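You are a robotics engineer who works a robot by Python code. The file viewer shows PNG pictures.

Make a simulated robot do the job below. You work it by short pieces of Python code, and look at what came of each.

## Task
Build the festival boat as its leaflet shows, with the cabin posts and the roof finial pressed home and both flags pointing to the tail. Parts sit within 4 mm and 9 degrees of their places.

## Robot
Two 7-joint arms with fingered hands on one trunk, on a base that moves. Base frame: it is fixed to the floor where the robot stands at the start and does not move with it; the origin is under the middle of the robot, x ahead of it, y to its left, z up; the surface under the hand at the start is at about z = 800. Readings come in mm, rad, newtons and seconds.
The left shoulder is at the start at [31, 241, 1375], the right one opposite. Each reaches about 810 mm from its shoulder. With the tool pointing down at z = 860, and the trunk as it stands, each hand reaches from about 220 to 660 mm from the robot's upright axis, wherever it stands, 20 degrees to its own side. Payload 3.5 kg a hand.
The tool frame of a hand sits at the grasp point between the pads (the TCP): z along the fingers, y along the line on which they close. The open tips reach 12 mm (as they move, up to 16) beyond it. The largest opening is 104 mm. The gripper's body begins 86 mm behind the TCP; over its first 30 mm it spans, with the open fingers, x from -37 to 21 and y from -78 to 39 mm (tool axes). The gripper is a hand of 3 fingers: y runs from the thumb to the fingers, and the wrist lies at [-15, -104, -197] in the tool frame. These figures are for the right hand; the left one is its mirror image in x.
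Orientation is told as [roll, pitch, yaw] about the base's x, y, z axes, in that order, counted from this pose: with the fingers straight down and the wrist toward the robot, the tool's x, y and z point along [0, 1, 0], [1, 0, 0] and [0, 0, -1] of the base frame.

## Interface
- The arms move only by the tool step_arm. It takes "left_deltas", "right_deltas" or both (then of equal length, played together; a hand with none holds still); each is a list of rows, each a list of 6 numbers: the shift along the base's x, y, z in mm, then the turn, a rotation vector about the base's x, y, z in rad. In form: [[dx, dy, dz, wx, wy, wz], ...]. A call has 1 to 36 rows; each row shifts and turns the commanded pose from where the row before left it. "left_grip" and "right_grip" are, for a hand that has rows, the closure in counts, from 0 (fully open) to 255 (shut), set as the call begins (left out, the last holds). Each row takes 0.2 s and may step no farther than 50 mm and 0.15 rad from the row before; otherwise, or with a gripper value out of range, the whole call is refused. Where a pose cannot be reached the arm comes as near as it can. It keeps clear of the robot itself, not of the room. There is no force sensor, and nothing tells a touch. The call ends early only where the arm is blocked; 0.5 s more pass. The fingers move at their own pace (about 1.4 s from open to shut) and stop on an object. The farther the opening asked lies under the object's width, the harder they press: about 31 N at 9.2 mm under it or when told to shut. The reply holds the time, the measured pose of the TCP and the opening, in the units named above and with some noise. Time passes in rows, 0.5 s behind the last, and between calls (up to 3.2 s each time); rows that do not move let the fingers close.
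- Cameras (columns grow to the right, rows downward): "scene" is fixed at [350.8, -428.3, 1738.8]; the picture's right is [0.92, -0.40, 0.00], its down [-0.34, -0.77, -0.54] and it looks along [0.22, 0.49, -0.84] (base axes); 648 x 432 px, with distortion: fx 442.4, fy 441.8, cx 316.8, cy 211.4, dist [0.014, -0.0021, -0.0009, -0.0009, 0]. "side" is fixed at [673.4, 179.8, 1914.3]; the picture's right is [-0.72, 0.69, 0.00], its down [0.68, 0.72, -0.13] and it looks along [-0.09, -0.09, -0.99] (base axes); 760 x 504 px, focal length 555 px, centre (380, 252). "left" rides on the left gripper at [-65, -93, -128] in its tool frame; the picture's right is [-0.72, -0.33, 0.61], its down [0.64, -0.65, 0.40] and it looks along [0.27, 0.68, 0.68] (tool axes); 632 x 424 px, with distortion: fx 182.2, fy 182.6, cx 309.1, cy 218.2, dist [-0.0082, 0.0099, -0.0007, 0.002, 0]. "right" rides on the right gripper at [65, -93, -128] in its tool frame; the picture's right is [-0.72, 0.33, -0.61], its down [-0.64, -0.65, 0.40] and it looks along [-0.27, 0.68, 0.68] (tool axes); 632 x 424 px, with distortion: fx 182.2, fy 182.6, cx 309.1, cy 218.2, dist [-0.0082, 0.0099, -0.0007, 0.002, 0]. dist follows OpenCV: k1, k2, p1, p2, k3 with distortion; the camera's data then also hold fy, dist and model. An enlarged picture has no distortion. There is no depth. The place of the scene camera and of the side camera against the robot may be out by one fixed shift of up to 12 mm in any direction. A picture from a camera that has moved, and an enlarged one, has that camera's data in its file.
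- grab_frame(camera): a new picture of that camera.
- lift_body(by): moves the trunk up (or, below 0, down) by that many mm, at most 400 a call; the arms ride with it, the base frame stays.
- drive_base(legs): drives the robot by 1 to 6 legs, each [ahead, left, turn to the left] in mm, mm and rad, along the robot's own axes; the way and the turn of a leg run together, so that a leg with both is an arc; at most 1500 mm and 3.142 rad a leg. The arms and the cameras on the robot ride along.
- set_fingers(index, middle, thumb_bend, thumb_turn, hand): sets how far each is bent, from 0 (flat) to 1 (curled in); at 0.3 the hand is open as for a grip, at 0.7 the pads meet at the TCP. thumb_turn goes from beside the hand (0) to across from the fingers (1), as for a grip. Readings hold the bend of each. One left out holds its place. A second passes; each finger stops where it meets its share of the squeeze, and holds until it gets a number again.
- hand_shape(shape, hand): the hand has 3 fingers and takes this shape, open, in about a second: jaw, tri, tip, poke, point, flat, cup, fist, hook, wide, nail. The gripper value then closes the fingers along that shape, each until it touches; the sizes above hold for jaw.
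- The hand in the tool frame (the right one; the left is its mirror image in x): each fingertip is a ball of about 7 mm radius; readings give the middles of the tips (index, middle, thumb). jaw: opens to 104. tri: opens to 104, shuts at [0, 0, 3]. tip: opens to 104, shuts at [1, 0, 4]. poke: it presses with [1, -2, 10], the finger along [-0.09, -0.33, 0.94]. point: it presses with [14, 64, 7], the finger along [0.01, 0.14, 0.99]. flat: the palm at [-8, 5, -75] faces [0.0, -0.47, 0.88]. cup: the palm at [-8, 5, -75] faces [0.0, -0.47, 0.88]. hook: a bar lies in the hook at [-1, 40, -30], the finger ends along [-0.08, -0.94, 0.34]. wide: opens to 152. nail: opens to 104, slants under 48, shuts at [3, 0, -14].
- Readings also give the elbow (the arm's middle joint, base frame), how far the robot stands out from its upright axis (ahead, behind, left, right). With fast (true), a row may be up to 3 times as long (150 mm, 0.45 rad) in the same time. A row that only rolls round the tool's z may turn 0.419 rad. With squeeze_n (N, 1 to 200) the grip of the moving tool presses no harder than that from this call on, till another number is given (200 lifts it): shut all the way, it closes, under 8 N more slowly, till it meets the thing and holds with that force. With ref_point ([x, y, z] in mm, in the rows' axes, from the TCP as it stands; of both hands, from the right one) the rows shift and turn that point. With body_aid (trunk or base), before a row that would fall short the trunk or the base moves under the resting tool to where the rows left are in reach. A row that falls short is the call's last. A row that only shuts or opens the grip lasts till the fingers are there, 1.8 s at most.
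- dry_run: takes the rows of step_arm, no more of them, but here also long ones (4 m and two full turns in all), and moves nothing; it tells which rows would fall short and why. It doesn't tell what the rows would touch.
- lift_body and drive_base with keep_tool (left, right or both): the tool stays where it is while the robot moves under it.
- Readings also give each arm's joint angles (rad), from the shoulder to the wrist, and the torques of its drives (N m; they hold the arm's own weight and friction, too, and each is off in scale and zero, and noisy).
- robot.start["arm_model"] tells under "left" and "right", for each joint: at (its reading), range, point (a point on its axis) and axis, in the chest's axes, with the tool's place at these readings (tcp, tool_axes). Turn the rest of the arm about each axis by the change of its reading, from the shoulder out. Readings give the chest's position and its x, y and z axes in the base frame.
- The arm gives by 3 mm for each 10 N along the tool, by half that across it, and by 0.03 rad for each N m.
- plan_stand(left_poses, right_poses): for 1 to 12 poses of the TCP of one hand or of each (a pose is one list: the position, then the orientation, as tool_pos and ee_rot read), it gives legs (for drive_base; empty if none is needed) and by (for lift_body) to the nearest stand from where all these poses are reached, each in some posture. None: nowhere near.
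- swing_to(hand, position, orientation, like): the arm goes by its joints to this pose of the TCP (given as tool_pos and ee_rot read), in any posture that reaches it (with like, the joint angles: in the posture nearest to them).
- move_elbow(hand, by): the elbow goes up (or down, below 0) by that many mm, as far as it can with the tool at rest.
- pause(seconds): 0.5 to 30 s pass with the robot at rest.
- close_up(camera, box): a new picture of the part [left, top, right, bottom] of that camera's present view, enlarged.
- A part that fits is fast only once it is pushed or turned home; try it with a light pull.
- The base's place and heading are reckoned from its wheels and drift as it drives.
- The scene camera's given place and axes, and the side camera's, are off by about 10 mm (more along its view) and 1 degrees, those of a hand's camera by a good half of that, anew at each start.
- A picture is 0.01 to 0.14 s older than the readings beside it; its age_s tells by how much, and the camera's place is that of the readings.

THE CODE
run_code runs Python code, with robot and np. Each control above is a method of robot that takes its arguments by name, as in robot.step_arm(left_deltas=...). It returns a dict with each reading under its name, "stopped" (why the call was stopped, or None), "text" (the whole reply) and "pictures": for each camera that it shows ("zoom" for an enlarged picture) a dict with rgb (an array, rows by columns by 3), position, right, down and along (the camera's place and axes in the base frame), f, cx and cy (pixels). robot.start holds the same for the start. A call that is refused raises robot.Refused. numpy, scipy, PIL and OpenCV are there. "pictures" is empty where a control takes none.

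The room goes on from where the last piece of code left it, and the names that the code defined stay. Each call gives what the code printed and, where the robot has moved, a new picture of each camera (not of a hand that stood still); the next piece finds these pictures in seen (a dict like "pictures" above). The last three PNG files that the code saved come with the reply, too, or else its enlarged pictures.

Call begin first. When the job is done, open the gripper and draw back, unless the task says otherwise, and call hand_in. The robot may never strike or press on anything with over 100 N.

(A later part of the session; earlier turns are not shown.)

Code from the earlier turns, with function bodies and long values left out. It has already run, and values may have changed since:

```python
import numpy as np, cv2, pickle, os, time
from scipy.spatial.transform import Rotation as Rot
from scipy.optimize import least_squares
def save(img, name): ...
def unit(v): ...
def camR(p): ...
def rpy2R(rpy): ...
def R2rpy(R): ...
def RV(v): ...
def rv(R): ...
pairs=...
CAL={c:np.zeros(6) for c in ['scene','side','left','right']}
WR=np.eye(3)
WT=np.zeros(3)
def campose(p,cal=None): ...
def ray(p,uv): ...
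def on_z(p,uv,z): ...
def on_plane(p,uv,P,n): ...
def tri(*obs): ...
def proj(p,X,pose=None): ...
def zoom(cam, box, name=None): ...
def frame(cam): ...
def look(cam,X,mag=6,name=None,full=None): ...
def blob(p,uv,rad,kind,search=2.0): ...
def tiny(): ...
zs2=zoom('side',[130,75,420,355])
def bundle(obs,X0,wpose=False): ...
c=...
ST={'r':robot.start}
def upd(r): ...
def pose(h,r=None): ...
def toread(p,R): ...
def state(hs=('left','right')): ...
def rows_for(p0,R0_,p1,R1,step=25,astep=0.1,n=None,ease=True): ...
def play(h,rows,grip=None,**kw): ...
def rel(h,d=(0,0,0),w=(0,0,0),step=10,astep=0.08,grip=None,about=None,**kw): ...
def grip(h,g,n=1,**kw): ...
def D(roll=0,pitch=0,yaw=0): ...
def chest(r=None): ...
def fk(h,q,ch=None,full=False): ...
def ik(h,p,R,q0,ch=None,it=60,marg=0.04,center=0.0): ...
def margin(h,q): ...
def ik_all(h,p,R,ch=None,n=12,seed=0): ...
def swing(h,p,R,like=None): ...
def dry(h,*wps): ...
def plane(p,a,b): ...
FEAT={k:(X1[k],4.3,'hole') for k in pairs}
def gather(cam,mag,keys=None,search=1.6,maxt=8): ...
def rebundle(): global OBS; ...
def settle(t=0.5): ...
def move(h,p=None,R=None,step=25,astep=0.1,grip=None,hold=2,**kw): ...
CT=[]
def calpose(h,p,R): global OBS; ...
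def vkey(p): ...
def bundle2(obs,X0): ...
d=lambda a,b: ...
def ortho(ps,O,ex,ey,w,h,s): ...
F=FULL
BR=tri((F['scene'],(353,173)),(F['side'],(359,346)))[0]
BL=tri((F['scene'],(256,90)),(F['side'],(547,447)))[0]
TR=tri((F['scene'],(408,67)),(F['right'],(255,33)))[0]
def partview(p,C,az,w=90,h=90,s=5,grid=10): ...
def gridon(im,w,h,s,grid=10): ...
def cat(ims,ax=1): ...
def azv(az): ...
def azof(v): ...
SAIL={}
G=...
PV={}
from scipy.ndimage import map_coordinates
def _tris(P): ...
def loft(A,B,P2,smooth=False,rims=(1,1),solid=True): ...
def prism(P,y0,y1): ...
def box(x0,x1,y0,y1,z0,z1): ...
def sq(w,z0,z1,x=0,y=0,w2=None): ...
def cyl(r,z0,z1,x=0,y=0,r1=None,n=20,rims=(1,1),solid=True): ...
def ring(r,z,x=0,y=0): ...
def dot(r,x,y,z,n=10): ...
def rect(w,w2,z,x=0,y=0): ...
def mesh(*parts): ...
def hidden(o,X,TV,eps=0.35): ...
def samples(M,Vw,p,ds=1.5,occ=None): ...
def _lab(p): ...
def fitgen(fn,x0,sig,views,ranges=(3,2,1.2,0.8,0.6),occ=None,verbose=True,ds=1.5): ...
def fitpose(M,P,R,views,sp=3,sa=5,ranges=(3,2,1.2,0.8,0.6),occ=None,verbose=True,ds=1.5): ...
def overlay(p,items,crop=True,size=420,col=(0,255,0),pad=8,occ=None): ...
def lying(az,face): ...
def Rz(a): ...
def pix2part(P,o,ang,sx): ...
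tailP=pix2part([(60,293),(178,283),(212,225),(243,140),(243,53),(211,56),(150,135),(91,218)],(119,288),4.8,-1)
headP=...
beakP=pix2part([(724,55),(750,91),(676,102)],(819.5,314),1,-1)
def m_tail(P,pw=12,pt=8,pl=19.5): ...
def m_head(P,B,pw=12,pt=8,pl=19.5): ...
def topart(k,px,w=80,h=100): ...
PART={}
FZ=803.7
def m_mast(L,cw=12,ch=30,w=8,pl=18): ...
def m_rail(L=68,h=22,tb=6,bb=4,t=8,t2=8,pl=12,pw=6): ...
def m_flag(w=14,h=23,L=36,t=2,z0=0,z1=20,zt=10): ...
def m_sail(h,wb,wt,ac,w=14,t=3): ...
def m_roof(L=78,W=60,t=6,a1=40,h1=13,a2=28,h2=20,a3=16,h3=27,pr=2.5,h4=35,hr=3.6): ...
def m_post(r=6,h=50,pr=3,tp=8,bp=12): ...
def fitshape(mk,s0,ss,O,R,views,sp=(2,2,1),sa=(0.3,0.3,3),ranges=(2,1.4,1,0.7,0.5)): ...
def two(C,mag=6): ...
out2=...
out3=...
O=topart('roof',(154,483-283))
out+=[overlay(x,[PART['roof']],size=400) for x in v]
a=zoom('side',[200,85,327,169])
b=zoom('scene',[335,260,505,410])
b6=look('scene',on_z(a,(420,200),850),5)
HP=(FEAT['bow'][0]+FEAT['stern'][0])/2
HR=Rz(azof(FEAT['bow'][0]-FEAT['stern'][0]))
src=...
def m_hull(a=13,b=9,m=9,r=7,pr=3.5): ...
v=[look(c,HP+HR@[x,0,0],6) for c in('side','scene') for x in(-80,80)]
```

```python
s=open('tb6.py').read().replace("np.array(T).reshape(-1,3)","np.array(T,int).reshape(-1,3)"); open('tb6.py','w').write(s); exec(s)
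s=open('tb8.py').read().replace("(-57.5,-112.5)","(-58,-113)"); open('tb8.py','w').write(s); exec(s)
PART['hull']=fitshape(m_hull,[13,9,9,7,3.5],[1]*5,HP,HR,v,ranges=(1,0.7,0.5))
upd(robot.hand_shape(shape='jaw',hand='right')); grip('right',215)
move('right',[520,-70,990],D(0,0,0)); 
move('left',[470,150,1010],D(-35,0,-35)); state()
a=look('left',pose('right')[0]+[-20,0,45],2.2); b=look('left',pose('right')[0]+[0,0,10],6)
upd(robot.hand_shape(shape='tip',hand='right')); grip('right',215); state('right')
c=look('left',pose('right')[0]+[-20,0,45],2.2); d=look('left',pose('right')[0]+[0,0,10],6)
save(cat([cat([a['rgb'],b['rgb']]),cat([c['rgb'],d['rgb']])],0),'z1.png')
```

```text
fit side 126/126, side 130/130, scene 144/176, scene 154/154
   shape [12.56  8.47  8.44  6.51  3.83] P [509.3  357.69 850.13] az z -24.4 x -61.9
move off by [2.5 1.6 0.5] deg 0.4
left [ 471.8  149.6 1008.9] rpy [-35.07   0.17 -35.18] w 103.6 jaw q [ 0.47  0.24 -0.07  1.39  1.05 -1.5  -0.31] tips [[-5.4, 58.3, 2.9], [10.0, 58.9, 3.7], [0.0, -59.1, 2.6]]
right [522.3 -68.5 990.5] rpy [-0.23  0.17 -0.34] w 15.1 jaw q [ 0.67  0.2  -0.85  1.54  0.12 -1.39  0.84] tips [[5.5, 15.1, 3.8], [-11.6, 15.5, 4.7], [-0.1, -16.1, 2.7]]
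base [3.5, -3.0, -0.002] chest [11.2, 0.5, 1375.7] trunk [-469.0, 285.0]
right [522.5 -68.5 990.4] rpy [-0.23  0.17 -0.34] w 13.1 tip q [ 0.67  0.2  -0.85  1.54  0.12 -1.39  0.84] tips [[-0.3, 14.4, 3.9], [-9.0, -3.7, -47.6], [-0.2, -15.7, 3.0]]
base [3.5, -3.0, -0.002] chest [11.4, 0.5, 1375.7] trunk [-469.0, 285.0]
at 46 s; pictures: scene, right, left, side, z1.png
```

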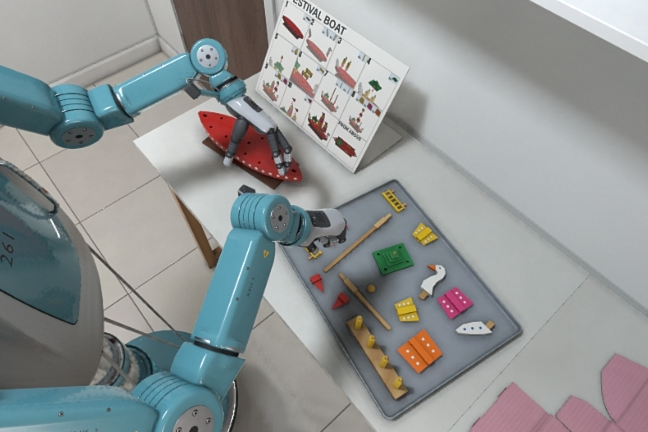

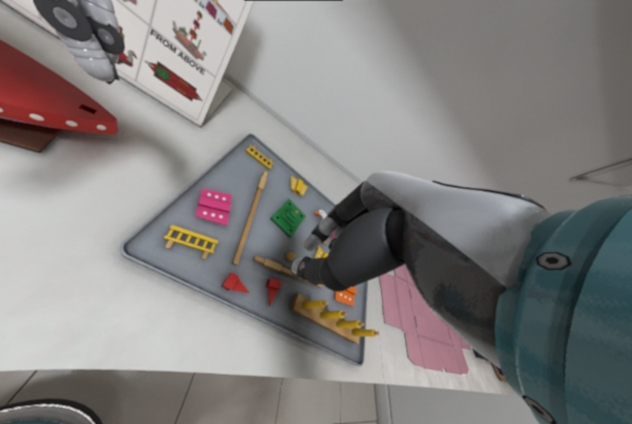

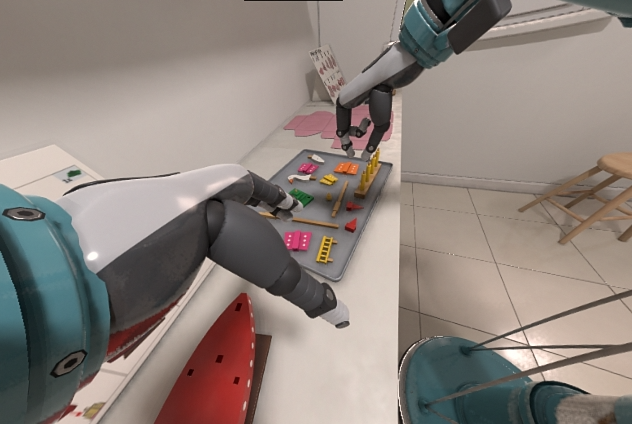

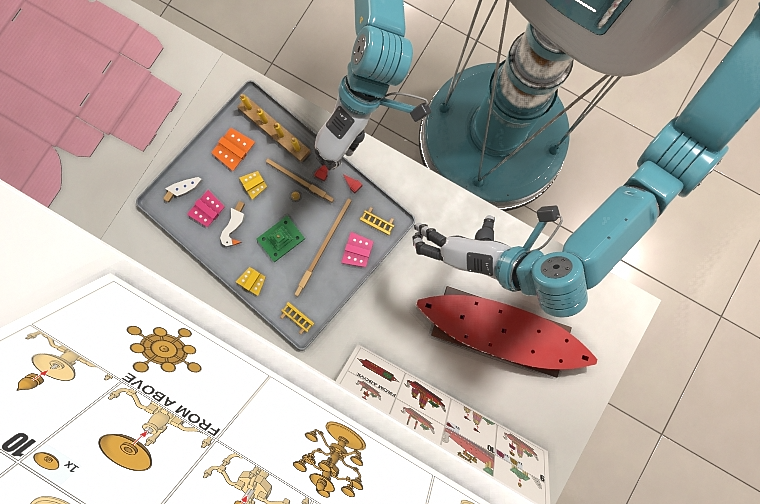

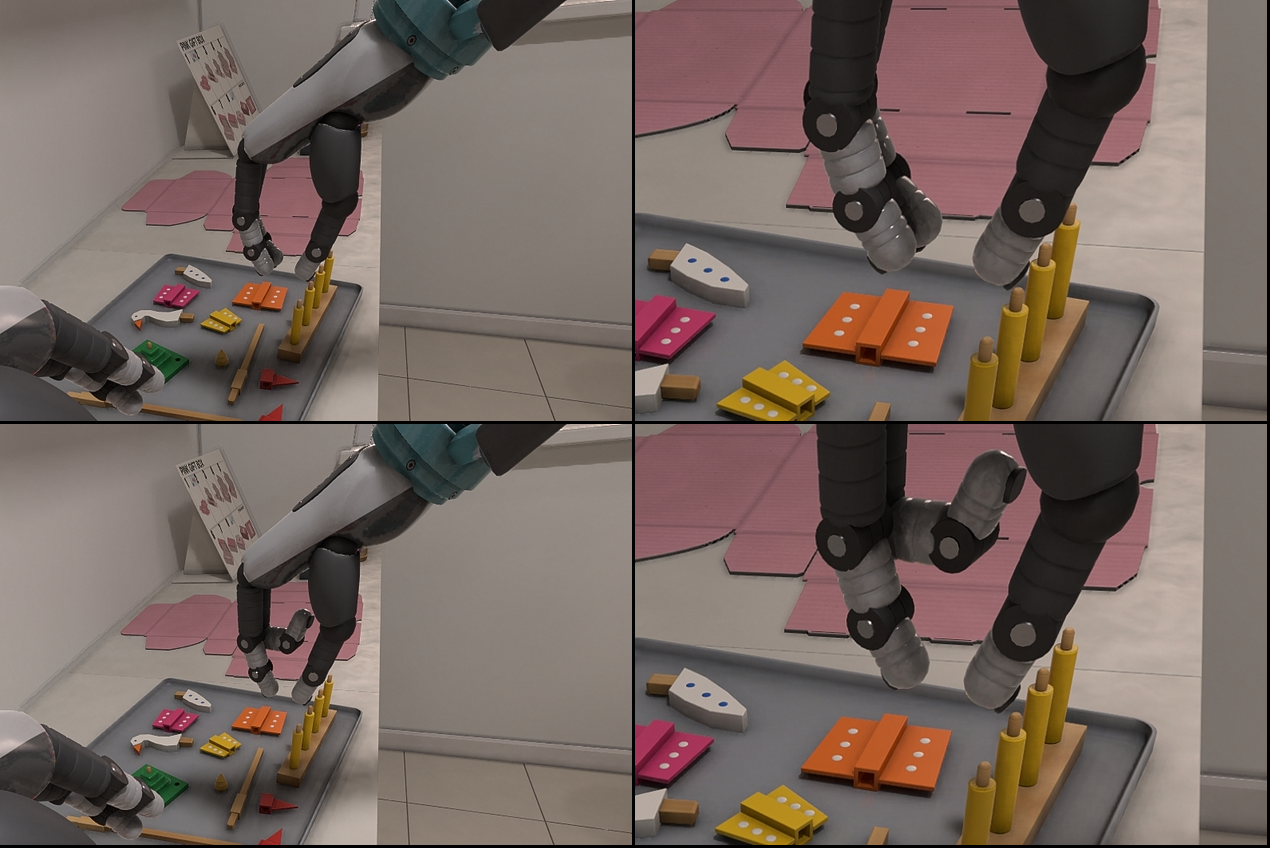

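```python
pickle.dump(dict(CAL=CAL,FEAT=FEAT,PART=PART),open('cal.pkl','wb'))
move('left',[440,260,1060],D(0,0,0)); move('right',[500,-130,1040],D(0,0,0))
CH=[(0,chest())]
for i in range(3):
    r=upd(robot.lift_body(by=-70,keep_tool='both')); CH.append((-70*(i+1),chest()))
    print(r['chest position'],r['chest axes'][0],r['trunk travel left (down, up)'],r['stands out'],r['robot x, y, heading'],r['left_tool_pos'],r['right_tool_pos'])
state()
TIPS={}
for sh in ['jaw','tri','tip','nail']:
    upd(robot.hand_shape(shape=sh,hand='right')); TIPS[sh]=[]
    for g in [60,110,150,180,210,235]:
        r=grip('right',g); TIPS[sh].append((g,r['right_gripper_width'],np.array(r['right_fingertips']))); print(sh,g,r['right_gripper_width'],r['right_fingertips'],r['right_bend'])
tiny()
```

```text
move off by [-2.4  2.5 -0.3] deg 0.3
[22.6, 0.6, 1305.8] [0.9981, 0.0, -0.0621] [-399.0, 355.0] [543.0, 240.0, 421.0, 408.0] [3.5, -3.0, -0.002] [437.9, 262.8, 1060.2] [500.1, -130.4, 1041.8]
[38.0, -0.1, 1236.6] [0.9946, 0.0, -0.1042] [-329.0, 425.0] [543.0, 240.0, 488.0, 397.0] [3.5, -3.0, -0.002] [437.6, 262.7, 1059.8] [499.8, -130.2, 1041.4]
[59.6, 0.4, 1164.4] [0.9868, 0.0, -0.1622] [-259.0, 495.0] [543.0, 240.0, 541.0, 435.0] [3.5, -3.0, -0.002] [437.5, 262.7, 1059.9] [499.7, -130.0, 1041.9]
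left [ 437.5  262.7 1059.9] rpy [0.   0.17 0.11] w 103.6 jaw q [ 1.11  0.88 -0.4   2.36  1.07 -2.01  0.92] tips [[-5.4, 58.3, 2.9], [10.0, 58.9, 3.7], [0.0, -59.1, 2.6]]
right [ 499.7 -130.  1041.9] rpy [-0.    0.06  0.11] w 14.3 tip q [ 1.32  0.48 -0.8   2.1   0.78 -2.01  1.05] tips [[-0.3, 14.4, 3.9], [-9.0, -3.7, -47.6], [-0.4, -15.5, 2.4]]
base [3.5, -3.0, -0.002] chest [59.6, 0.4, 1164.4] trunk [-259.0, 495.0]
jaw 60 80.8 [[6.3, 46.8, 5.1], [-11.2, 48.5, 4.5], [-0.3, -47.5, 3.0]] [0.39, 0.38, 0.39, 0.98]
jaw 110 60.4 [[5.7, 36.4, 4.5], [-11.2, 37.2, 4.2], [-0.3, -36.9, 2.2]] [0.47, 0.47, 0.46, 0.99]
jaw 150 42.2 [[5.3, 27.7, 4.1], [-11.1, 27.3, 3.8], [0.7, -28.3, 2.6]] [0.54, 0.54, 0.54, 1.0]
jaw 180 32.1 [[5.8, 22.3, 4.3], [-10.9, 21.7, 3.7], [-0.2, -22.5, 3.3]] [0.59, 0.58, 0.57, 1.0]
jaw 210 16.6 [[6.3, 13.9, 4.1], [-11.8, 15.0, 4.2], [0.3, -14.8, 2.7]] [0.65, 0.64, 0.64, 1.0]
jaw 235 9.2 [[5.9, 9.9, 3.4], [-11.0, 10.7, 4.2], [-0.4, -10.3, 2.1]] [0.69, 0.68, 0.67, 1.0]
tri 60 79.7 [[9.0, 46.6, 4.1], [-8.9, 46.3, 3.7], [-0.4, -47.6, 3.1]] [0.39, 0.39, 0.39, 0.99]
tri 110 58.1 [[9.6, 35.7, 3.5], [-8.3, 37.2, 4.3], [0.0, -37.2, 2.3]] [0.47, 0.47, 0.48, 1.0]
tri 150 43.6 [[9.3, 28.6, 4.1], [-9.2, 28.9, 4.0], [-0.2, -29.6, 3.1]] [0.53, 0.54, 0.53, 1.0]
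tri 180 29.2 [[8.6, 22.8, 3.3], [-8.1, 21.9, 4.4], [-0.1, -23.7, 2.4]] [0.58, 0.58, 0.59, 1.0]
tri 210 19.9 [[7.8, 15.4, 2.9], [-10.0, 15.6, 2.9], [0.4, -15.6, 1.9]] [0.64, 0.64, 0.62, 1.0]
tri 235 7.6 [[8.6, 10.8, 4.2], [-9.5, 10.8, 4.0], [0.2, -10.7, 3.1]] [0.66, 0.67, 0.67, 1.0]
tip 60 79.6 [[-0.1, 47.0, 3.8], [-9.1, -4.2, -46.9], [0.6, -47.5, 3.4]] [0.39, 0.93, 0.39, 0.99]
tip 110 58.8 [[0.8, 37.3, 5.0], [-9.1, -4.2, -46.9], [-0.1, -37.5, 2.7]] [0.47, 0.93, 0.47, 1.0]
tip 150 42.5 [[-0.3, 27.8, 3.6], [-9.8, -4.0, -47.7], [0.2, -29.3, 3.3]] [0.53, 0.93, 0.53, 1.0]
tip 180 31.2 [[1.0, 22.2, 3.9], [-8.8, -3.6, -46.3], [0.1, -22.4, 2.8]] [0.59, 0.93, 0.58, 1.0]
tip 210 19.0 [[1.0, 13.5, 2.7], [-8.8, -3.9, -48.5], [-0.5, -11.6, 0.5]] [0.67, 0.94, 0.64, 1.0]
tip 235 9.9 [[0.6, 6.9, 3.1], [-8.8, -3.9, -48.5], [0.4, -8.7, 1.1]] [0.7, 0.94, 0.67, 1.0]
nail 60 80.3 [[-0.5, 45.9, 4.6], [-9.1, -3.2, -47.9], [0.8, -46.0, 2.9]] [0.39, 0.93, 0.42, 0.99]
nail 110 59.7 [[-0.9, 36.3, -6.6], [-8.4, -4.1, -46.9], [0.1, -37.1, -7.0]] [0.51, 0.93, 0.38, 1.0]
nail 150 42.3 [[1.0, 29.0, -14.3], [-8.4, -4.1, -46.9], [1.5, -29.0, -14.6]] [0.64, 0.93, 0.41, 1.0]
nail 180 31.5 [[2.6, 22.2, -13.8], [-8.4, -4.1, -46.9], [1.9, -24.0, -16.4]] [0.7, 0.93, 0.5, 1.0]
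nail 210 17.9 [[3.6, 16.0, -13.3], [-8.4, -4.1, -46.9], [2.8, -17.7, -15.4]] [0.72, 0.93, 0.5, 1.0]
nail 235 7.4 [[3.7, 10.3, -14.2], [-8.4, -4.1, -46.9], [3.2, -11.4, -15.5]] [0.75, 0.93, 0.5, 1.0]
at 90 s; pictures: scene, right, left, side, t.png
```

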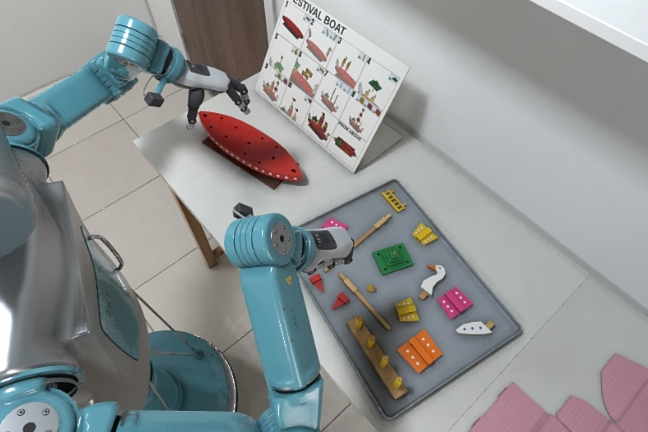

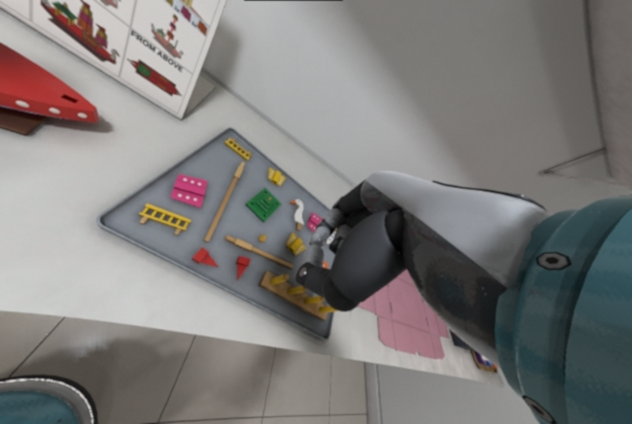

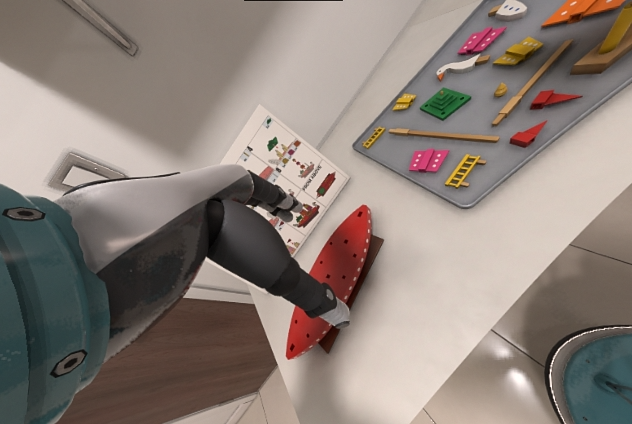

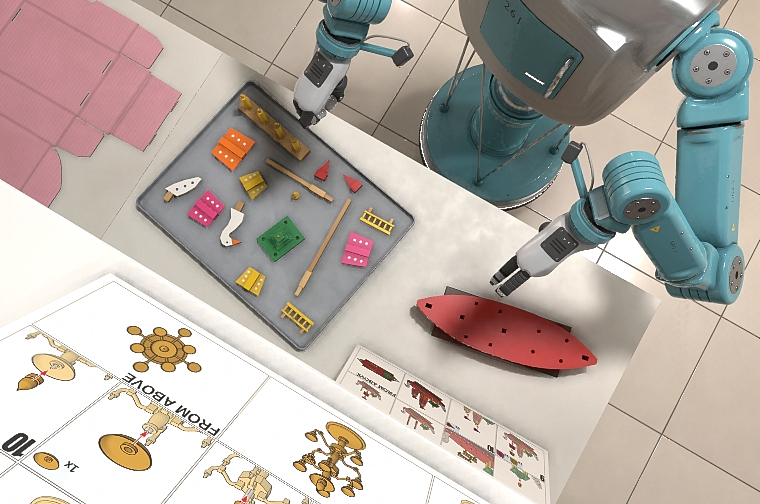

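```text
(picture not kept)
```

```python
src=r'''
CAMT={'left':np.array([-65,-93,-128.]),'right':np.array([65,-93,-128.])}
def scene_mesh(keys):
    parts=[]
    for k in keys:
        M,P,R=PART[k]; parts.append((M[0]@R.T+P,[tuple(e) for e in M[1]],[tuple(t) for t in M[2]]))
    return mesh(*parts)
def locate(ps,keys,sp=1.5,sa=0.3,ranges=(3,2,1.2,0.8,0.6),occ=None,verbose=True,ds=2.5,pivot=None):
    "corrects the pose of hand-camera pictures ps (all taken at one pose) from known parts"
    M=scene_mesh(keys); o=campose(ps[0])[0] if pivot is None else np.asarray(pivot,float); V=M[0]
    fn=lambda x:(M,o+x[:3]+(V-o)@RV(np.radians(x[3:])).T)
    x,sd=fitgen(fn,np.zeros(6),np.r_[np.broadcast_to(sp,3),np.broadcast_to(sa,3)],ps,ranges,occ,verbose,ds)
    Q=RV(np.radians(x[3:])).T; t=o-Q@(o+x[:3])
    for p in ps: p['W']=(Q@p['W'][0],Q@p['W'][1]+t)
    if verbose: print('  cam corr',-x,'sd',sd)
    return Q,t
def toolfrom(p):
    h=p['cam']; wr,wt=p['W']; R=wr@camR(p)@CAMR[h].T; return wr@np.array(p['position'])+wt-R@CAMT[h],R
'''
open('tb9.py','w').write(src); exec(src)
CAMR={h:Rot.from_matrix([T.T@camR(f) for hh,f,P,T,r in CT if hh==h]+[rpy2R(robot.start[h+'_ee_rot']).T@camR(robot.start['pictures'][h])]).mean().as_matrix() for h in('left','right')}
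print(CAMR)
upd(robot.lift_body(by=70,keep_tool='both'))
move('right',[520,-90,1000],D(0,0,0)); move('left',[480,150,990],D(-42,0,-40))
ims=[]
P,T=pose('right')
for sh,g,w,h,c,s in [('jaw',0,300,300,(-50,-110),1.6),('jaw',215,150,150,(0,-55),3.2),('nail',180,150,150,(0,-55),3.2)]:
    upd(robot.hand_shape(shape=sh,hand='right')); r=grip('right',g); print(r['right_fingertips'])
    C=P+T@[3,c[0],c[1]]; p=look('left',C,1.15 if w==300 else 2.3)
    im=ortho(p,C-T[:,1]*w/2-T[:,2]*h/2,T[:,1],T[:,2],w,h,s); ims.append(gridon(im,w,h,s,25 if w==300 else 10))
save(cat(ims),'z1.png')
TRAY=['tail','head','railA','railB','flagA','flagB','mastL','mastS','O','PA','PB','YA','YB','roof','post0','post1','post2','post3']
t=time.time(); p=look('right',[650,-40,810],2.2); locate([p],TRAY); print(time.time()-t, toolfrom(p)[0]-pose('right')[0], np.degrees(rv(toolfrom(p)[1]@pose('right')[1].T)))
save(overlay(p,[PART[k] for k in TRAY],crop=False,size=900),'z2.png')
```

```text
{'left': array([[-0.72,  0.64,  0.27],
       [-0.33, -0.65,  0.68],
       [ 0.61,  0.4 ,  0.68]]), 'right': array([[-0.72, -0.64, -0.27],
       [ 0.33, -0.65,  0.68],
       [-0.61,  0.4 ,  0.68]])}
[[5.9, 58.7, 3.4], [-10.0, 59.3, 4.5], [-0.4, -59.3, 2.5]]
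[[6.4, 14.4, 3.0], [-11.2, 15.1, 3.2], [0.1, -16.1, 2.7]]
[[2.2, 22.0, -13.6], [-8.5, -4.1, -47.2], [0.8, -23.4, -14.7]]
  fit right 1131/3503
  cam corr [ 0.45  0.73 -0.31  0.14  0.26 -0.1 ] sd [0.34 0.46 0.41 0.07 0.07 0.03]
9.127140998840332 [-0.97  0.71  0.06] [0.11 0.26 0.15]
at 103 s; pictures: scene, right, left, side, z1.png, z2.png
```

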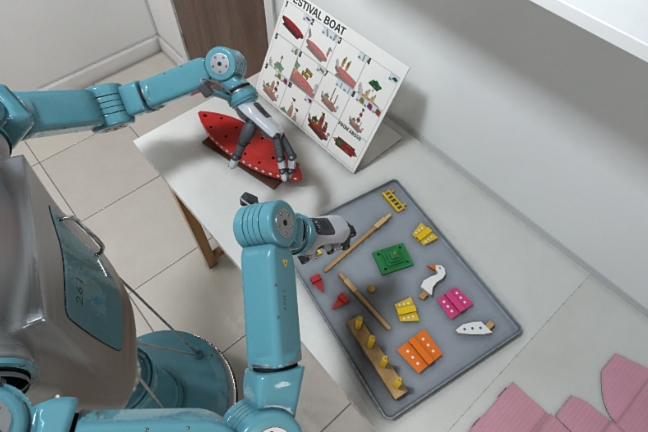

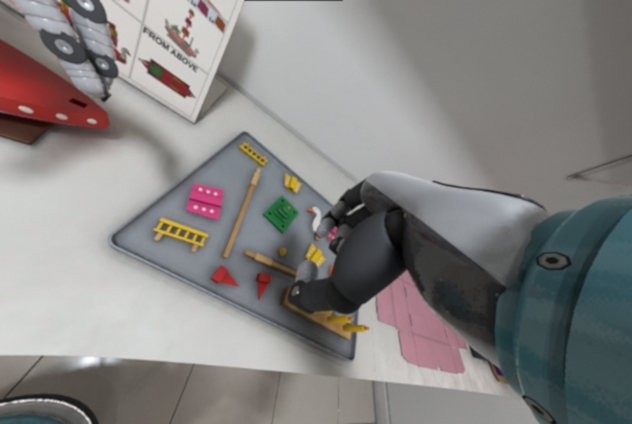

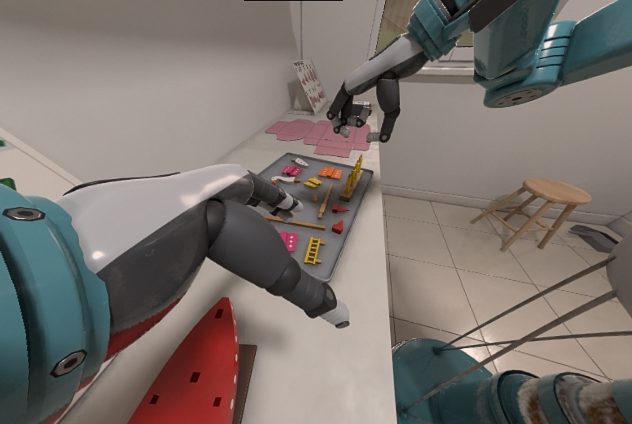

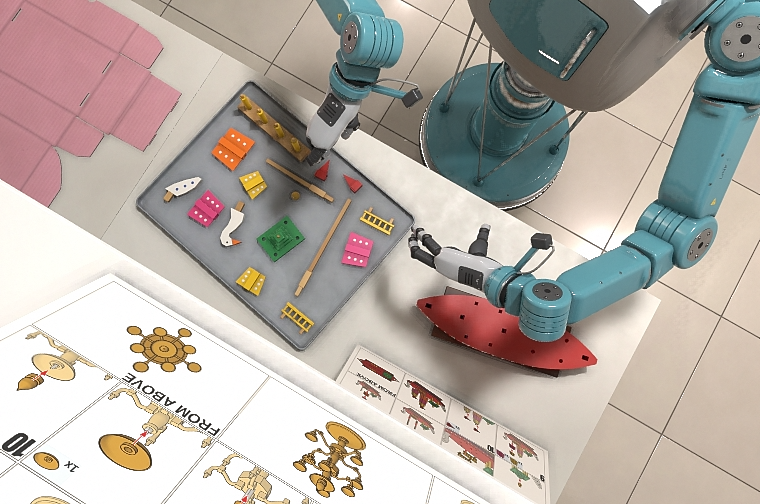

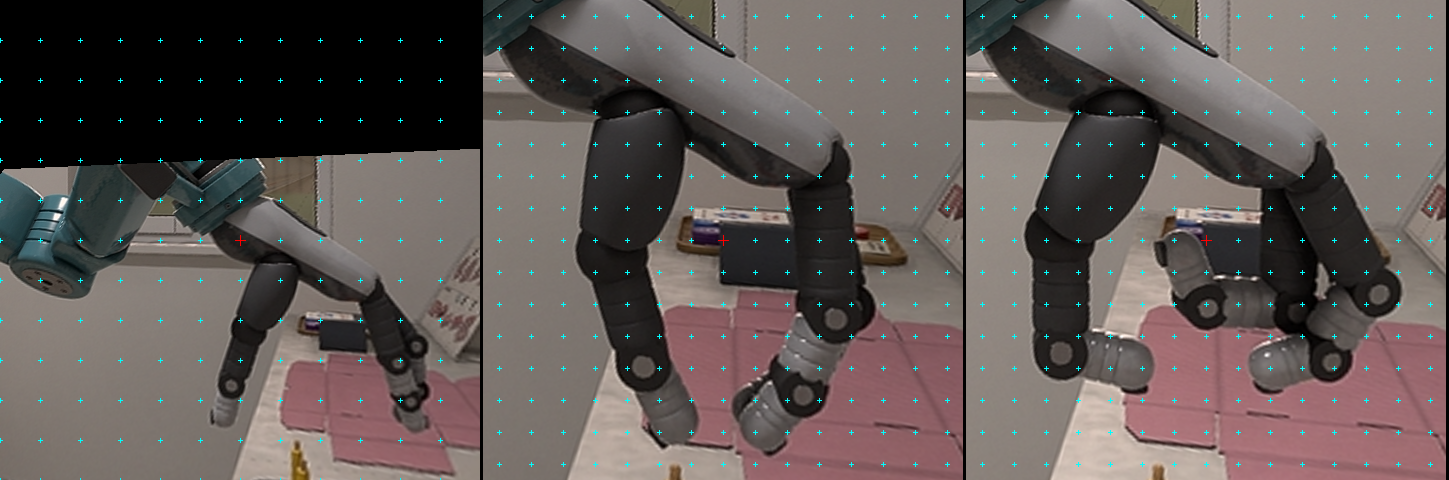

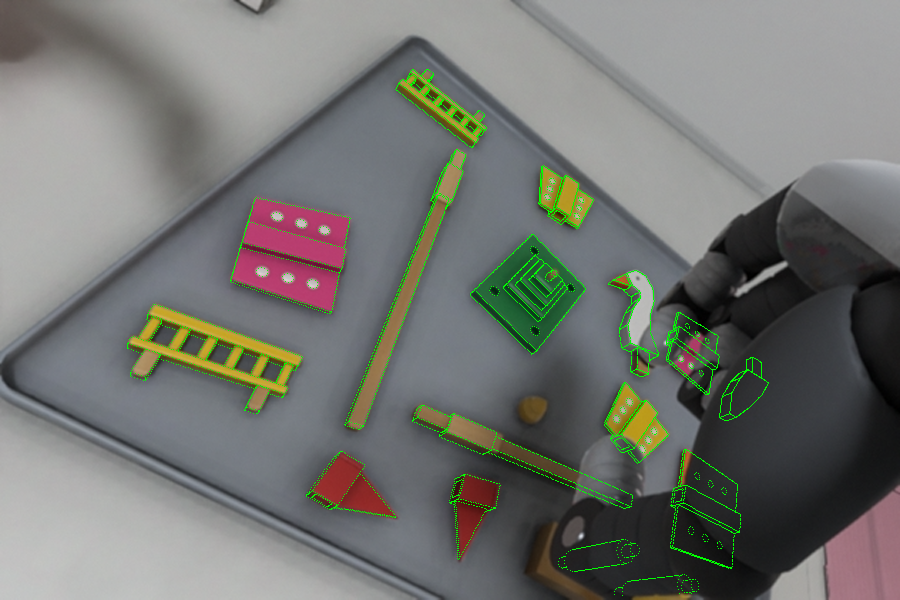

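```python
src=r'''
from scipy.spatial import cKDTree
def chain(pts):
    out=[]
    for (a,ra),(b,rb) in zip(pts[:-1],pts[1:]):
        a=np.array(a,float);b=np.array(b,float); n=max(1,int(np.linalg.norm(b-a)/(0.6*min(ra,rb))))
        out+=[np.r_[a+(b-a)*t,ra+(rb-ra)*t] for t in np.linspace(0,1,n+1)]
    return out
def hand_model(h,shape,w,body=True):
    t=(w-16)/88.; L=lambda a,b:np.array(a,float)*(1-t)+np.array(b,float)*t; y=w/2+7.2; S=[]
    xi,xm={'jaw':(6,-11),'tri':(9,-9)}.get(shape,(0.5,None))
    if shape=='nail':
        k=np.clip((80-w)/35.,0,1); t2=(w-31)/2; B=lambda a,b:np.array(a,float)*k+np.array(b,float)*(1-k)
        th=[B((-46-t2*.2,-55),L((-35,-50),(-46,-52))),B((-45-t2,-20),L((-25,-15),(-56,-19))),B((-y,-14.5),(-y,2.7))]
        fi=[B((54+t2*.5,-38),L((35,-31),(49,-33))),B((39+t2,-17),L((25,-7),(57,-8))),B((y,-14),(y,3.8))]; xi=2.5
    else:
        th=[L((-35,-50),(-46,-52)),L((-25,-15),(-56,-19)),(-y,2.7)]; fi=[L((35,-31),(49,-33)),L((25,-7),(57,-8)),(y,3.8)]
    xt=2 if shape=='nail' else 0
    S+=chain([((0,*th[2]),7.3),((0,*th[1]),9.5),((0,*th[0]),11.5),((2,-28,-75),16),((2,-26,-95),15)]); S[0][0]=xt
    S+=chain([((xi,*fi[2]),7.3),((xi+1,*fi[1]),9),((xi+5,*fi[0]),10.5),((12,31,-78),10.5)])
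    if xm is not None: S+=chain([((xm,*fi[2]),7.3),((xm-1,*fi[1]),9),((xm-3,fi[0][0]+2,fi[0][1]),10.5),((-16,31,-78),10.5)])
    else: S+=chain([((-9,-6,-48),7.5),((-10,0,-34),9),((-13,27,-32),10.5),((-16,31,-78),10.5)])
    if body:
        for x in(8,-8,-22): S+=chain([((x,24,-84),14),((x,-15,-105),18),((x-3,-48,-122),22)])
        S+=chain([((-15,-62,-142),38),((-15,-104,-197),50),((-15,-118,-214),50)])
        S+=[np.array([68,-100,-135,26.])]+chain([((68,-105,-150),9),((30,-90,-175),9)])
    S=np.array(S)
    if h=='left': S[:,0]*=-1
    return S
def place(S,P,R): return np.c_[S[:,:3]@R.T+P,S[:,3]]
def hand_now(h,P=None,R=None):
    p,r=pose(h); return place(hand_model(h,ST['r'][h+'_shape'],ST['r'][h+'_gripper_width']),p if P is None else P,r if R is None else R)
def occl(*hs,grow=0.5): return [(s[:3],s[3]+grow) for h in(hs or('left','right')) for s in hand_now(h)]
_CL={}
def cloud(M,d=1.5):
    if id(M) not in _CL:
        V,E,T=M; out=[V]
        for a,b,c in V[T]:
            n=int(max(np.linalg.norm(b-a),np.linalg.norm(c-a),np.linalg.norm(c-b))/d)+1; u,v=np.mgrid[:n+1,:n+1]/n; m=u+v<=1+1e-9
            out.append(a+u[m][:,None]*(b-a)+v[m][:,None]*(c-a))
        X=np.vstack(out); X=X[np.unique(np.round(X/(d*0.6)),axis=0,return_index=True)[1]]; _CL[id(M)]=(M,cKDTree(X))
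    return _CL[id(M)][1]
TN=unit([0.962,0.273,0]); TD=380.
def clear(S,skip=(),show=4,extra={}):
    out={}
    for k,(M,P,R) in {**PART,**OBST,**extra}.items():
        if k in skip or k=='hull': continue
        out[k]=(cloud(M,6 if k in('leaf',) else 1.5).query((S[:,:3]-P)@R)[0]-S[:,3]).min()
    dz=S[:,2]-800; dn=TD-S[:,:3]@TN; out['table']=(np.where(dn>0,np.hypot(np.maximum(dz,0),dn),dz)-S[:,3]).min()
    o=sorted(out.items(),key=lambda x:x[1])
    if show: print('  clear',', '.join('%s %.1f'%x for x in o[:show]))
    return o
def gap(A,B): return (np.linalg.norm(A[:,None,:3]-B[None,:,:3],axis=2)-A[:,None,3]-B[None,:,3]).min()
def arm_model(h,q,ch=None):
    p,T,P,A=fk(h,q,ch,True); return np.array(chain([(P[1],65),(P[3],58),(P[5],48)]))
def chest_at(x,y,th,z):
    zs=[c[1][0][2] for c in CH][::-1]; dx=np.interp(z,zs,[c[1][0][0]-3.5 for c in CH][::-1]); pt=np.interp(z,zs,[-np.arcsin(c[1][1][2,0]) for c in CH][::-1])
    return np.array([x,y,z])+Rz(th)@[dx,3,0],Rz(th)@RV([0,pt,0])
def reach(h,P,R,ch=None,n=8,label=''):
    qs=ik_all(h,P,R,ch,n)
    if not qs: print(label,h,'NO'); return None
    q=qs[0]; J=fk(h,q,ch,True)[2]; print(label,h,'marg %.2f'%margin(h,q),q,'elbow',np.round(J[3]),'n',len(qs)); return qs
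'''
open('tb10.py','w').write(src); exec(src)
xs=np.linspace(-172,172,15); hw=np.interp(np.abs(xs),[0,50,100,140,172],[50,48,38,23,6])
hp=[(x,-w) for x,w in zip(xs,hw)]+[(x,w) for x,w in zip(xs[::-1],hw[::-1])]
OBST={'hullbody':[mesh(loft([(x,y,-50) for x,y in hp],[(x,y,0) for x,y in hp],hp)),HP,HR]}
BLf=BL.copy(); BLf[2]=801; OBST['leaf']=[mesh(loft([BR,BLf,BLf+TR-BR,TR],[BR+[3,0,0],BLf+[3,0,0],BLf+TR-BR+[3,0,0],TR+[3,0,0]],[(0,0),(1,0),(1,1),(0,1)])),np.zeros(3),np.eye(3)]
tc=[on_z(F['side'],uv,814) for uv in [(251,80),(416,219),(301,353),(134,204)]]; print(np.array(tc))
OBST['rim']=[mesh(*[loft([a+[0,0,-12],b+[0,0,-12],b,a],[a+[1,1,-12],b+[1,1,-12],b+[1,1,0],a+[1,1,0]],[(0,0),(1,0),(1,1),(0,1)]) for a,b in zip(tc,tc[1:]+tc[:1])]),np.zeros(3),np.eye(3)]
OBST['rack']=[mesh(box(-92,92,-15,15,-18,0)),np.array([558.4,-258,822]),Rz(95.8)]
OBST['finial0']=[mesh(cyl(8.5,0,25)),np.array([620,-123,804.]),np.eye(3)]
print('leg',on_z(F['scene'],(213,265),0))
for st in [(130,-60,25,1236),(130,-70,20,1190)]:
    ch=chest_at(*st); print(st)
    reach('right',np.array([790,-298,815]),D(0,0,74),ch,label='tail')
    reach('right',np.array([750,-172,815]),D(0,0,-69),ch,label='head')
    reach('right',np.array([750,-172,815]),D(0,0,111),ch,label='head2')
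    reach('left',FEAT['stern'][0]+[0,0,40],D(0,0,28),ch,label='stern')
    reach('left',FEAT['bow'][0]+[0,0,60],D(0,0,28),ch,label='bow')
    Hh=np.array([570,20,980.])
    for a in (-50,-30):
        reach('left',Hh+[0,0,30],D(0,0,a),ch,label='ho%d'%a)
        z=-azv(a); x=np.array([0,0,1.]); reach('right',Hh,np.stack([x,np.cross(z,x),z],1),ch,label='ho')
tiny()
```

```text
[[ 521.61 -369.85  814.  ]
 [ 476.5    79.44  814.  ]
 [ 824.49  116.41  814.  ]
 [ 869.5  -336.01  814.  ]]
leg [291.23 511.57   0.  ]
(130, -60, 25, 1236)
tail right marg 0.68 [ 1.14  1.   -1.55  0.71 -0.67  0.96  1.55] elbow [ 527. -401. 1140.] n 3
head right marg 0.50 [ 1.43  0.61 -1.95  1.25 -2.07  1.51 -0.66] elbow [ 572. -282. 1159.] n 5
head2 right marg 0.63 [ 1.23  0.74 -1.57  0.67 -0.84  1.23  1.28] elbow [ 555. -325. 1130.] n 3
stern left marg 0.71 [ 0.99  1.19 -1.21  1.8   0.77 -0.88  0.88] elbow [  66.  476. 1154.] n 6
bow left marg 0.49 [ 1.62  0.35 -1.92  1.7  -2.37  1.2  -1.46] elbow [ 307.  378. 1208.] n 3
ho-50 left marg 0.53 [ 1.38  0.13 -1.31  1.6   1.22 -1.15  0.1 ] elbow [ 336.  318. 1153.] n 2
ho right marg 0.82 [ 1.12  1.   -1.74  1.66  0.54  0.69  2.06] elbow [ 521. -403. 1131.] n 3
ho-30 left marg 0.53 [ 1.41  0.13 -1.37  1.72  0.97 -1.22  0.61] elbow [ 338.  318. 1161.] n 1
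ho right marg 0.59 [ 1.24  0.81 -1.83  1.3   0.23  1.07  2.42] elbow [ 549. -346. 1131.] n 2
(130, -70, 20, 1190)
tail right marg 0.87 [ 1.3   1.01 -1.52  0.91 -0.87  0.96  1.76] elbow [ 517. -437. 1114.] n 3
head right marg 0.43 [ 1.59  0.51 -1.99  1.31 -1.99  1.58 -0.67] elbow [ 574. -294. 1142.] n 4
head2 right marg 0.76 [ 1.37  0.72 -1.57  0.82 -0.93  1.25  1.44] elbow [ 554. -356. 1105.] n 4
stern left marg 0.55 [ 0.34  1.26 -0.32  1.96  0.84 -1.07  0.71] elbow [  57.  465. 1093.] n 6
bow left marg 0.55 [ 1.75  0.54 -1.89  1.92 -2.31  1.31 -1.43] elbow [ 322.  399. 1189.] n 3
ho-50 left marg 0.68 [ 1.52  0.28 -1.28  1.78  1.29 -1.21  0.23] elbow [ 367.  337. 1138.] n 1
ho right marg 0.75 [ 0.31  0.38 -0.19  1.76  1.82 -1.04  0.32] elbow [ 383. -344.  914.] n 3
ho-30 left marg 0.63 [ 1.59  0.27 -1.37  1.88  1.08 -1.27  0.74] elbow [ 371.  335. 1156.] n 1
ho right marg 0.61 [ 0.59  0.36 -0.31  1.41  1.99 -1.4   0.18] elbow [ 448. -310.  942.] n 3
at 103 s; pictures: t.png
```

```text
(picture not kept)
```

```python
src=r'''
PAIRS=[]
def base():
    x,y,t=ST['r']['robot x, y, heading']; p=WR@np.array([x,y,0])+WT; return p[0],p[1],np.degrees(t)+azof(WR[:,0])
def goto_base(x,y,th):
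    global PAIRS
    bx,by,bt=base(); d=Rz(-bt)@np.array([x-bx,y-by,0]); legs=[]
    if np.linalg.norm(d)>1: legs.append([float(d[0]),float(d[1]),0.])
    if abs(th-bt)>0.2: legs.append([0.,0.,float(np.radians(th-bt))])
    r=upd(robot.drive_base(legs=legs)); settle(1.0); PAIRS=[]; print('base',np.array(base())); return r
def addfix(p,update=True):
    "p: a located hand picture; refits the base drift"
    global WR,WT
    wr,wt=p['W']; a=np.array(p['position'],float)+camR(p)[:,2]*150; PAIRS.append((a,wr@a+wt,azof(wr[:,0])))
    A=np.array([x[0] for x in PAIRS]);B=np.array([x[1] for x in PAIRS]);Y=np.array([x[2] for x in PAIRS]); c=A.mean(0)
    f=lambda x:np.r_[(((A-c)@Rz(x[0]).T+c+x[1:]-B)/[0.8,0.8,0.8]).ravel(),(x[0]-Y)/0.15,x[3]/0.4]
    s=least_squares(f,np.r_[Y.mean(),(B-A).mean(0)]); WR=Rz(s.x[0]); WT=c+s.x[1:]-WR@c
    print('  drift yaw %.2f shift at hands'%s.x[0],s.x[1:],'n',len(PAIRS),'last res',s.fun[3*len(A)-3:3*len(A)]*0.8)
def relocate(h,X,keys,mag=2.2,big=True,name=None):
    p=look(h,X,mag); o=occl(grow=2)
    if big:
        best=None; M=scene_mesh(keys); I,t=samples(M,M[0],p,3,o); E=M[1]; Xs=M[0][E[I,0]]*(1-t[:,None])+M[0][E[I,1]]*t[:,None]
        l=_lab(p); g=np.sqrt(sum(cv2.Sobel(l[...,c],cv2.CV_32F,a,1-a)**2 for c in range(3) for a in(0,1))); g=cv2.GaussianBlur(np.minimum(g,40),(0,0),1.5); c=Xs.mean(0); cp=campose(p)
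        for a in np.arange(-2,2.1,0.5):
            Y=(Xs-c)@Rz(a).T+c
            for dx in np.arange(-21,22,1.5):
                for dy in np.arange(-21,22,1.5):
                    uv=proj(p,Y+[dx,dy,0],cp); s=map_coordinates(g,[uv[:,1],uv[:,0]],order=0,mode='constant').sum()
                    if best is None or s>best[0]: best=(s,a,dx,dy)
        Q=Rz(-best[1]); t=c-Q@(c+[best[2],best[3],0]); p['W']=(Q@p['W'][0],Q@p['W'][1]+t); o=[(Q@s+t,r) for s,r in o]; print('  coarse',best[1:])
    locate([p],keys,sp=(3,3,1),sa=(0.3,0.3,1),ranges=(2.5,1.5,1,0.7),occ=o); addfix(p)
    if name: save(overlay(p,[PART[k] for k in keys],crop=False,size=640,occ=o),name)
    return p
'''
open('tb11.py','w').write(src); exec(src)
upd(robot.hand_shape(shape='jaw',hand='right'))
move('left',[410,250,1040],D(0,0,0)); move('right',[450,-200,1020],D(0,0,0))
goto_base(130,-70,20); state()
relocate('right',[680,0,810],TRAY,name='z1.png')
relocate('left',HP+HR@[50,0,0],['hull'],mag=2.5,big=False,name='z2.png')
```

```text
base [123.9  -66.8   19.77]
left [ 427.5  305.5 1040.5] rpy [-0.29  0.17 19.82] w 103.6 jaw q [ 0.74  0.95 -0.47  2.46  0.83 -1.78  0.96] tips [[-5.4, 58.3, 2.9], [10.0, 58.9, 3.7], [0.0, -59.1, 2.6]]
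right [ 615.3 -102.6 1020.3] rpy [ 0.23 -0.11 20.11] w 103.7 jaw q [ 0.95  0.83 -0.8   2.31  0.72 -1.73  1.05] tips [[5.8, 58.0, 3.2], [-10.7, 59.5, 3.8], [0.0, -58.4, 1.9]]
base [123.9, -66.8, 0.345] chest [159.7, -54.9, 1234.9] trunk [-330.0, 425.0]
  coarse (np.float64(-0.5), np.float64(3.0), np.float64(-6.0))
  fit right 1128/2112
  cam corr [ 1.2   0.35 -0.22 -0.08  0.06 -0.1 ] sd [0.49 0.65 0.43 0.1  0.09 0.03]
  drift yaw 0.40 shift at hands [-1.51  5.52 -0.07] n 1 last res [0.   0.   0.27]
  fit left 89/100
  cam corr [ 0.19 -0.68  0.02 -0.04 -0.03 -0.13] sd [1.43 1.61 0.8  0.21 0.21 0.18]
  drift yaw 0.36 shift at hands [-2.58  4.44 -0.07] n 2 last res [-0.06  0.54 -0.01]
at 112 s; pictures: scene, right, left, side, z1.png, z2.png
```

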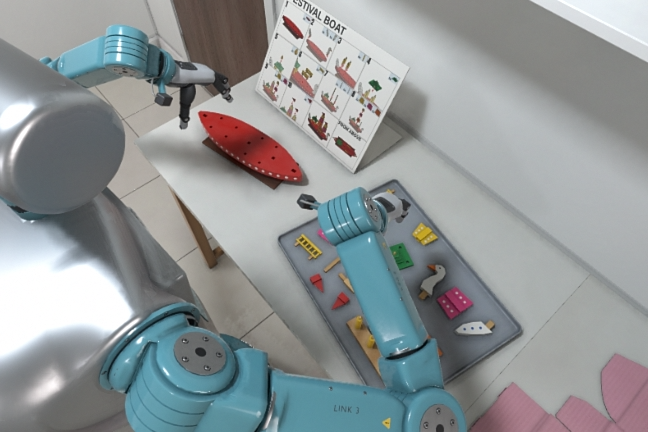

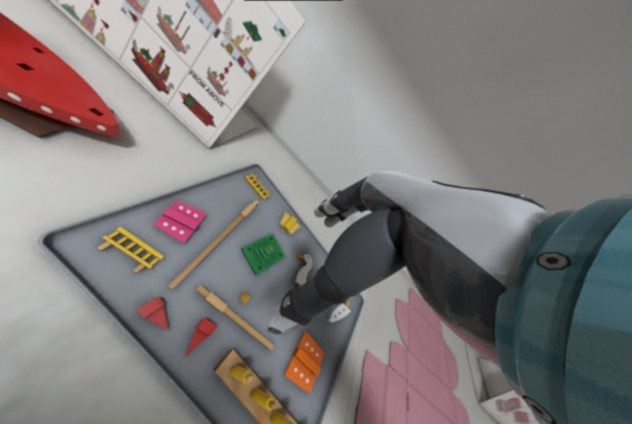

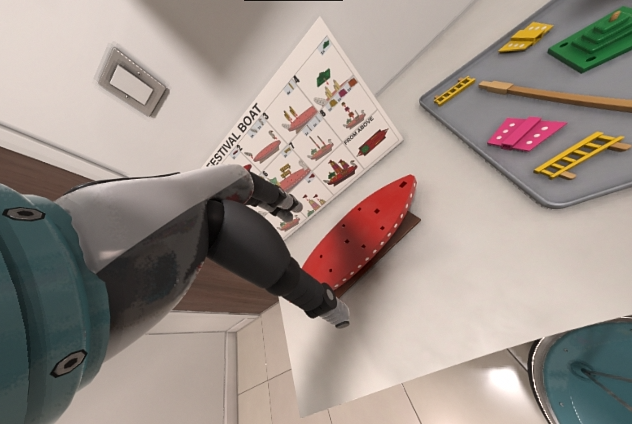

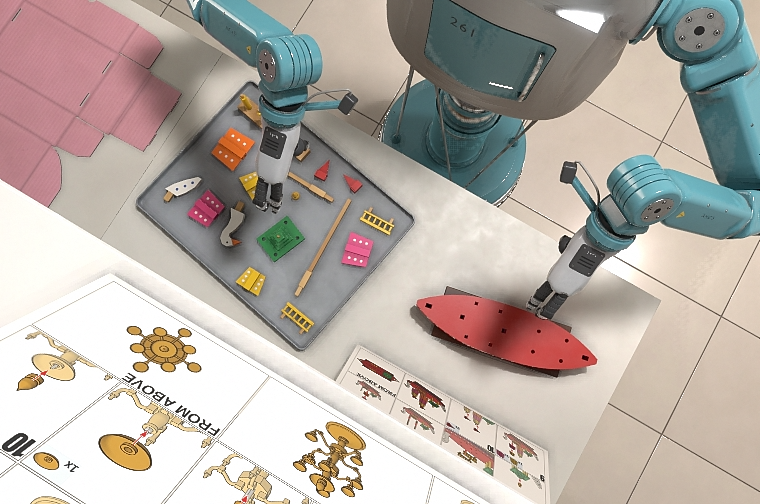

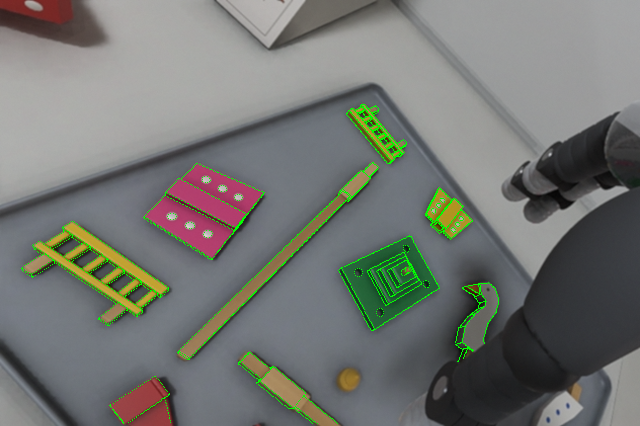

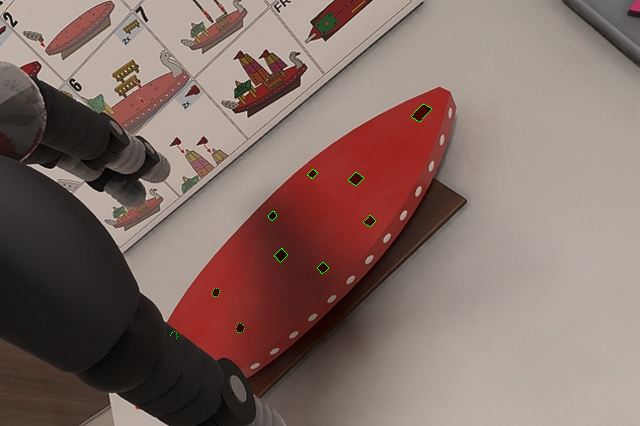

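```python
src=r'''
def G_(w): return int(np.clip(round(255*(1-w/104.)),0,255))
def shape(h,s,w=None):
    if ST['r'][h+'_shape']!=s: upd(robot.hand_shape(shape=s,hand=h))
    if w is not None: grip(h,G_(w),squeeze_n=200)
def frameYZ(y,z):
    z=unit(z); y=unit(np.asarray(y,float)-z*(z@np.asarray(y,float))); return np.stack([np.cross(y,z),y,z],1)
def tips(h,PR=None):
    P,R=PR or pose(h); return np.array(ST['r'][h+'_fingertips'])@R.T+P
def tipview(p,h,PR=None,size=330,half=45,items=()):
    T=tips(h,PR); im=overlay(p,items,crop=False,size=max(p['rgb'].shape[:2])*2) if items else cv2.resize(p['rgb'],None,fx=2,fy=2,interpolation=cv2.INTER_CUBIC)
    o,R=campose(p); sh=ST['r'][h+'_shape']
    for i,t in enumerate(T):
        if i==1 and sh in('tip','nail'): continue
        u=proj(p,t)*2+0.5; r=7*p['f']*2/((t-o)@R[:,2]); cv2.circle(im,(int(u[0]*16),int(u[1]*16)),int(r*16),(255,60,0),1,cv2.LINE_AA,4)
    c=(T[0]+T[2])/2; u=(proj(p,c)*2).astype(int); k=int(half*p['f']*2/((c-o)@R[:,2])); im=np.pad(im,((k,k),(k,k),(0,0)))
    u=np.clip(u,0,[im.shape[1]-2*k,im.shape[0]-2*k])
    return cv2.resize(im[u[1]:u[1]+2*k,u[0]:u[0]+2*k],(size,size),interpolation=cv2.INTER_AREA)
def armclear(h):
    o=clear(arm_model(h,ST['r'][h+'_joint angles']),show=0); print('  arm',h,'%s %.0f, %s %.0f'%(o[0]+o[1]),'q',np.array(ST['r'][h+'_joint angles']),'marg %.2f'%margin(h,np.array(ST['r'][h+'_joint angles'])))
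def indry(h,*wps):
    p0,R_=pose(h); rows=[]
    for p,R in wps:
        rows+=rows_for(p0,R_,p,R,n=max(1,min(8,36//len(wps)))); p0,R_=np.asarray(p,float),R
    t=robot.dry_run(**{h+'_deltas':[[float(x) for x in row] for row in rows]})['text']; ok='every row is in reach' in t
    if not ok: print(t)
    return ok
'''
open('tb12.py','w').write(src); exec(src)
M,P,R=PART['tail']; Rg=frameYZ(R@[-0.866,0,-0.5],[0,0,-1]); Pg=P+R@[-11.5,0,17.8]; Pg[2]=816.3
print(Pg,np.degrees(R2rpy(Rg))); clear(place(hand_model('right','tri',42),Pg,Rg))
shape('right','tri',42)
if indry('right',(Pg+[0,0,130],Rg),(Pg,Rg)):
    move('right',Pg+[0,0,130],Rg); armclear('right'); move('right',Pg+[0,0,45],Rg,step=15); armclear('right')
    p=relocate('right',Pg+[-50,70,0],TRAY,mag=1.6,big=False,name='z2.png'); PR=toolfrom(p); print(PR[0]-Pg,pose('right')[0]-Pg)
    p2=look('right',PR[0],3); p2['W']=p['W']
    save(cat([tipview(v,'right',PR,size=420) for v in two(PR[0])+[p2]]),'z1.png')
```

```text
[ 779.08 -295.26  816.3 ] [ 0.    0.   73.68]
  clear PA 1.3, table 5.2, tail 7.4, rim 13.2
move off by [ 1.86 -1.54 -0.87] deg 0.3
  arm right post0 220, post1 240 q [ 0.97  0.97 -0.63  1.07  1.65 -1.34 -1.09] marg 0.67
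move off by [-2.15 -0.27 -1.27] deg 0.2
  arm right post0 168, post1 190 q [ 0.86  0.88 -0.62  0.92  1.64 -1.22 -1.24] marg 0.79
  fit right 1007/2339
  cam corr [ 2.98 -2.16 -0.59  0.04  0.08  0.1 ] sd [0.32 0.16 0.23 0.05 0.08 0.03]
  drift yaw 0.42 shift at hands [-0.88  4.25 -0.16] n 3 last res [-1.5   1.48  0.55]
[-0.79 -2.13 44.91] [-0.95 -0.73 43.64]
at 119 s; pictures: scene, right, side, z2.png, z1.png
```

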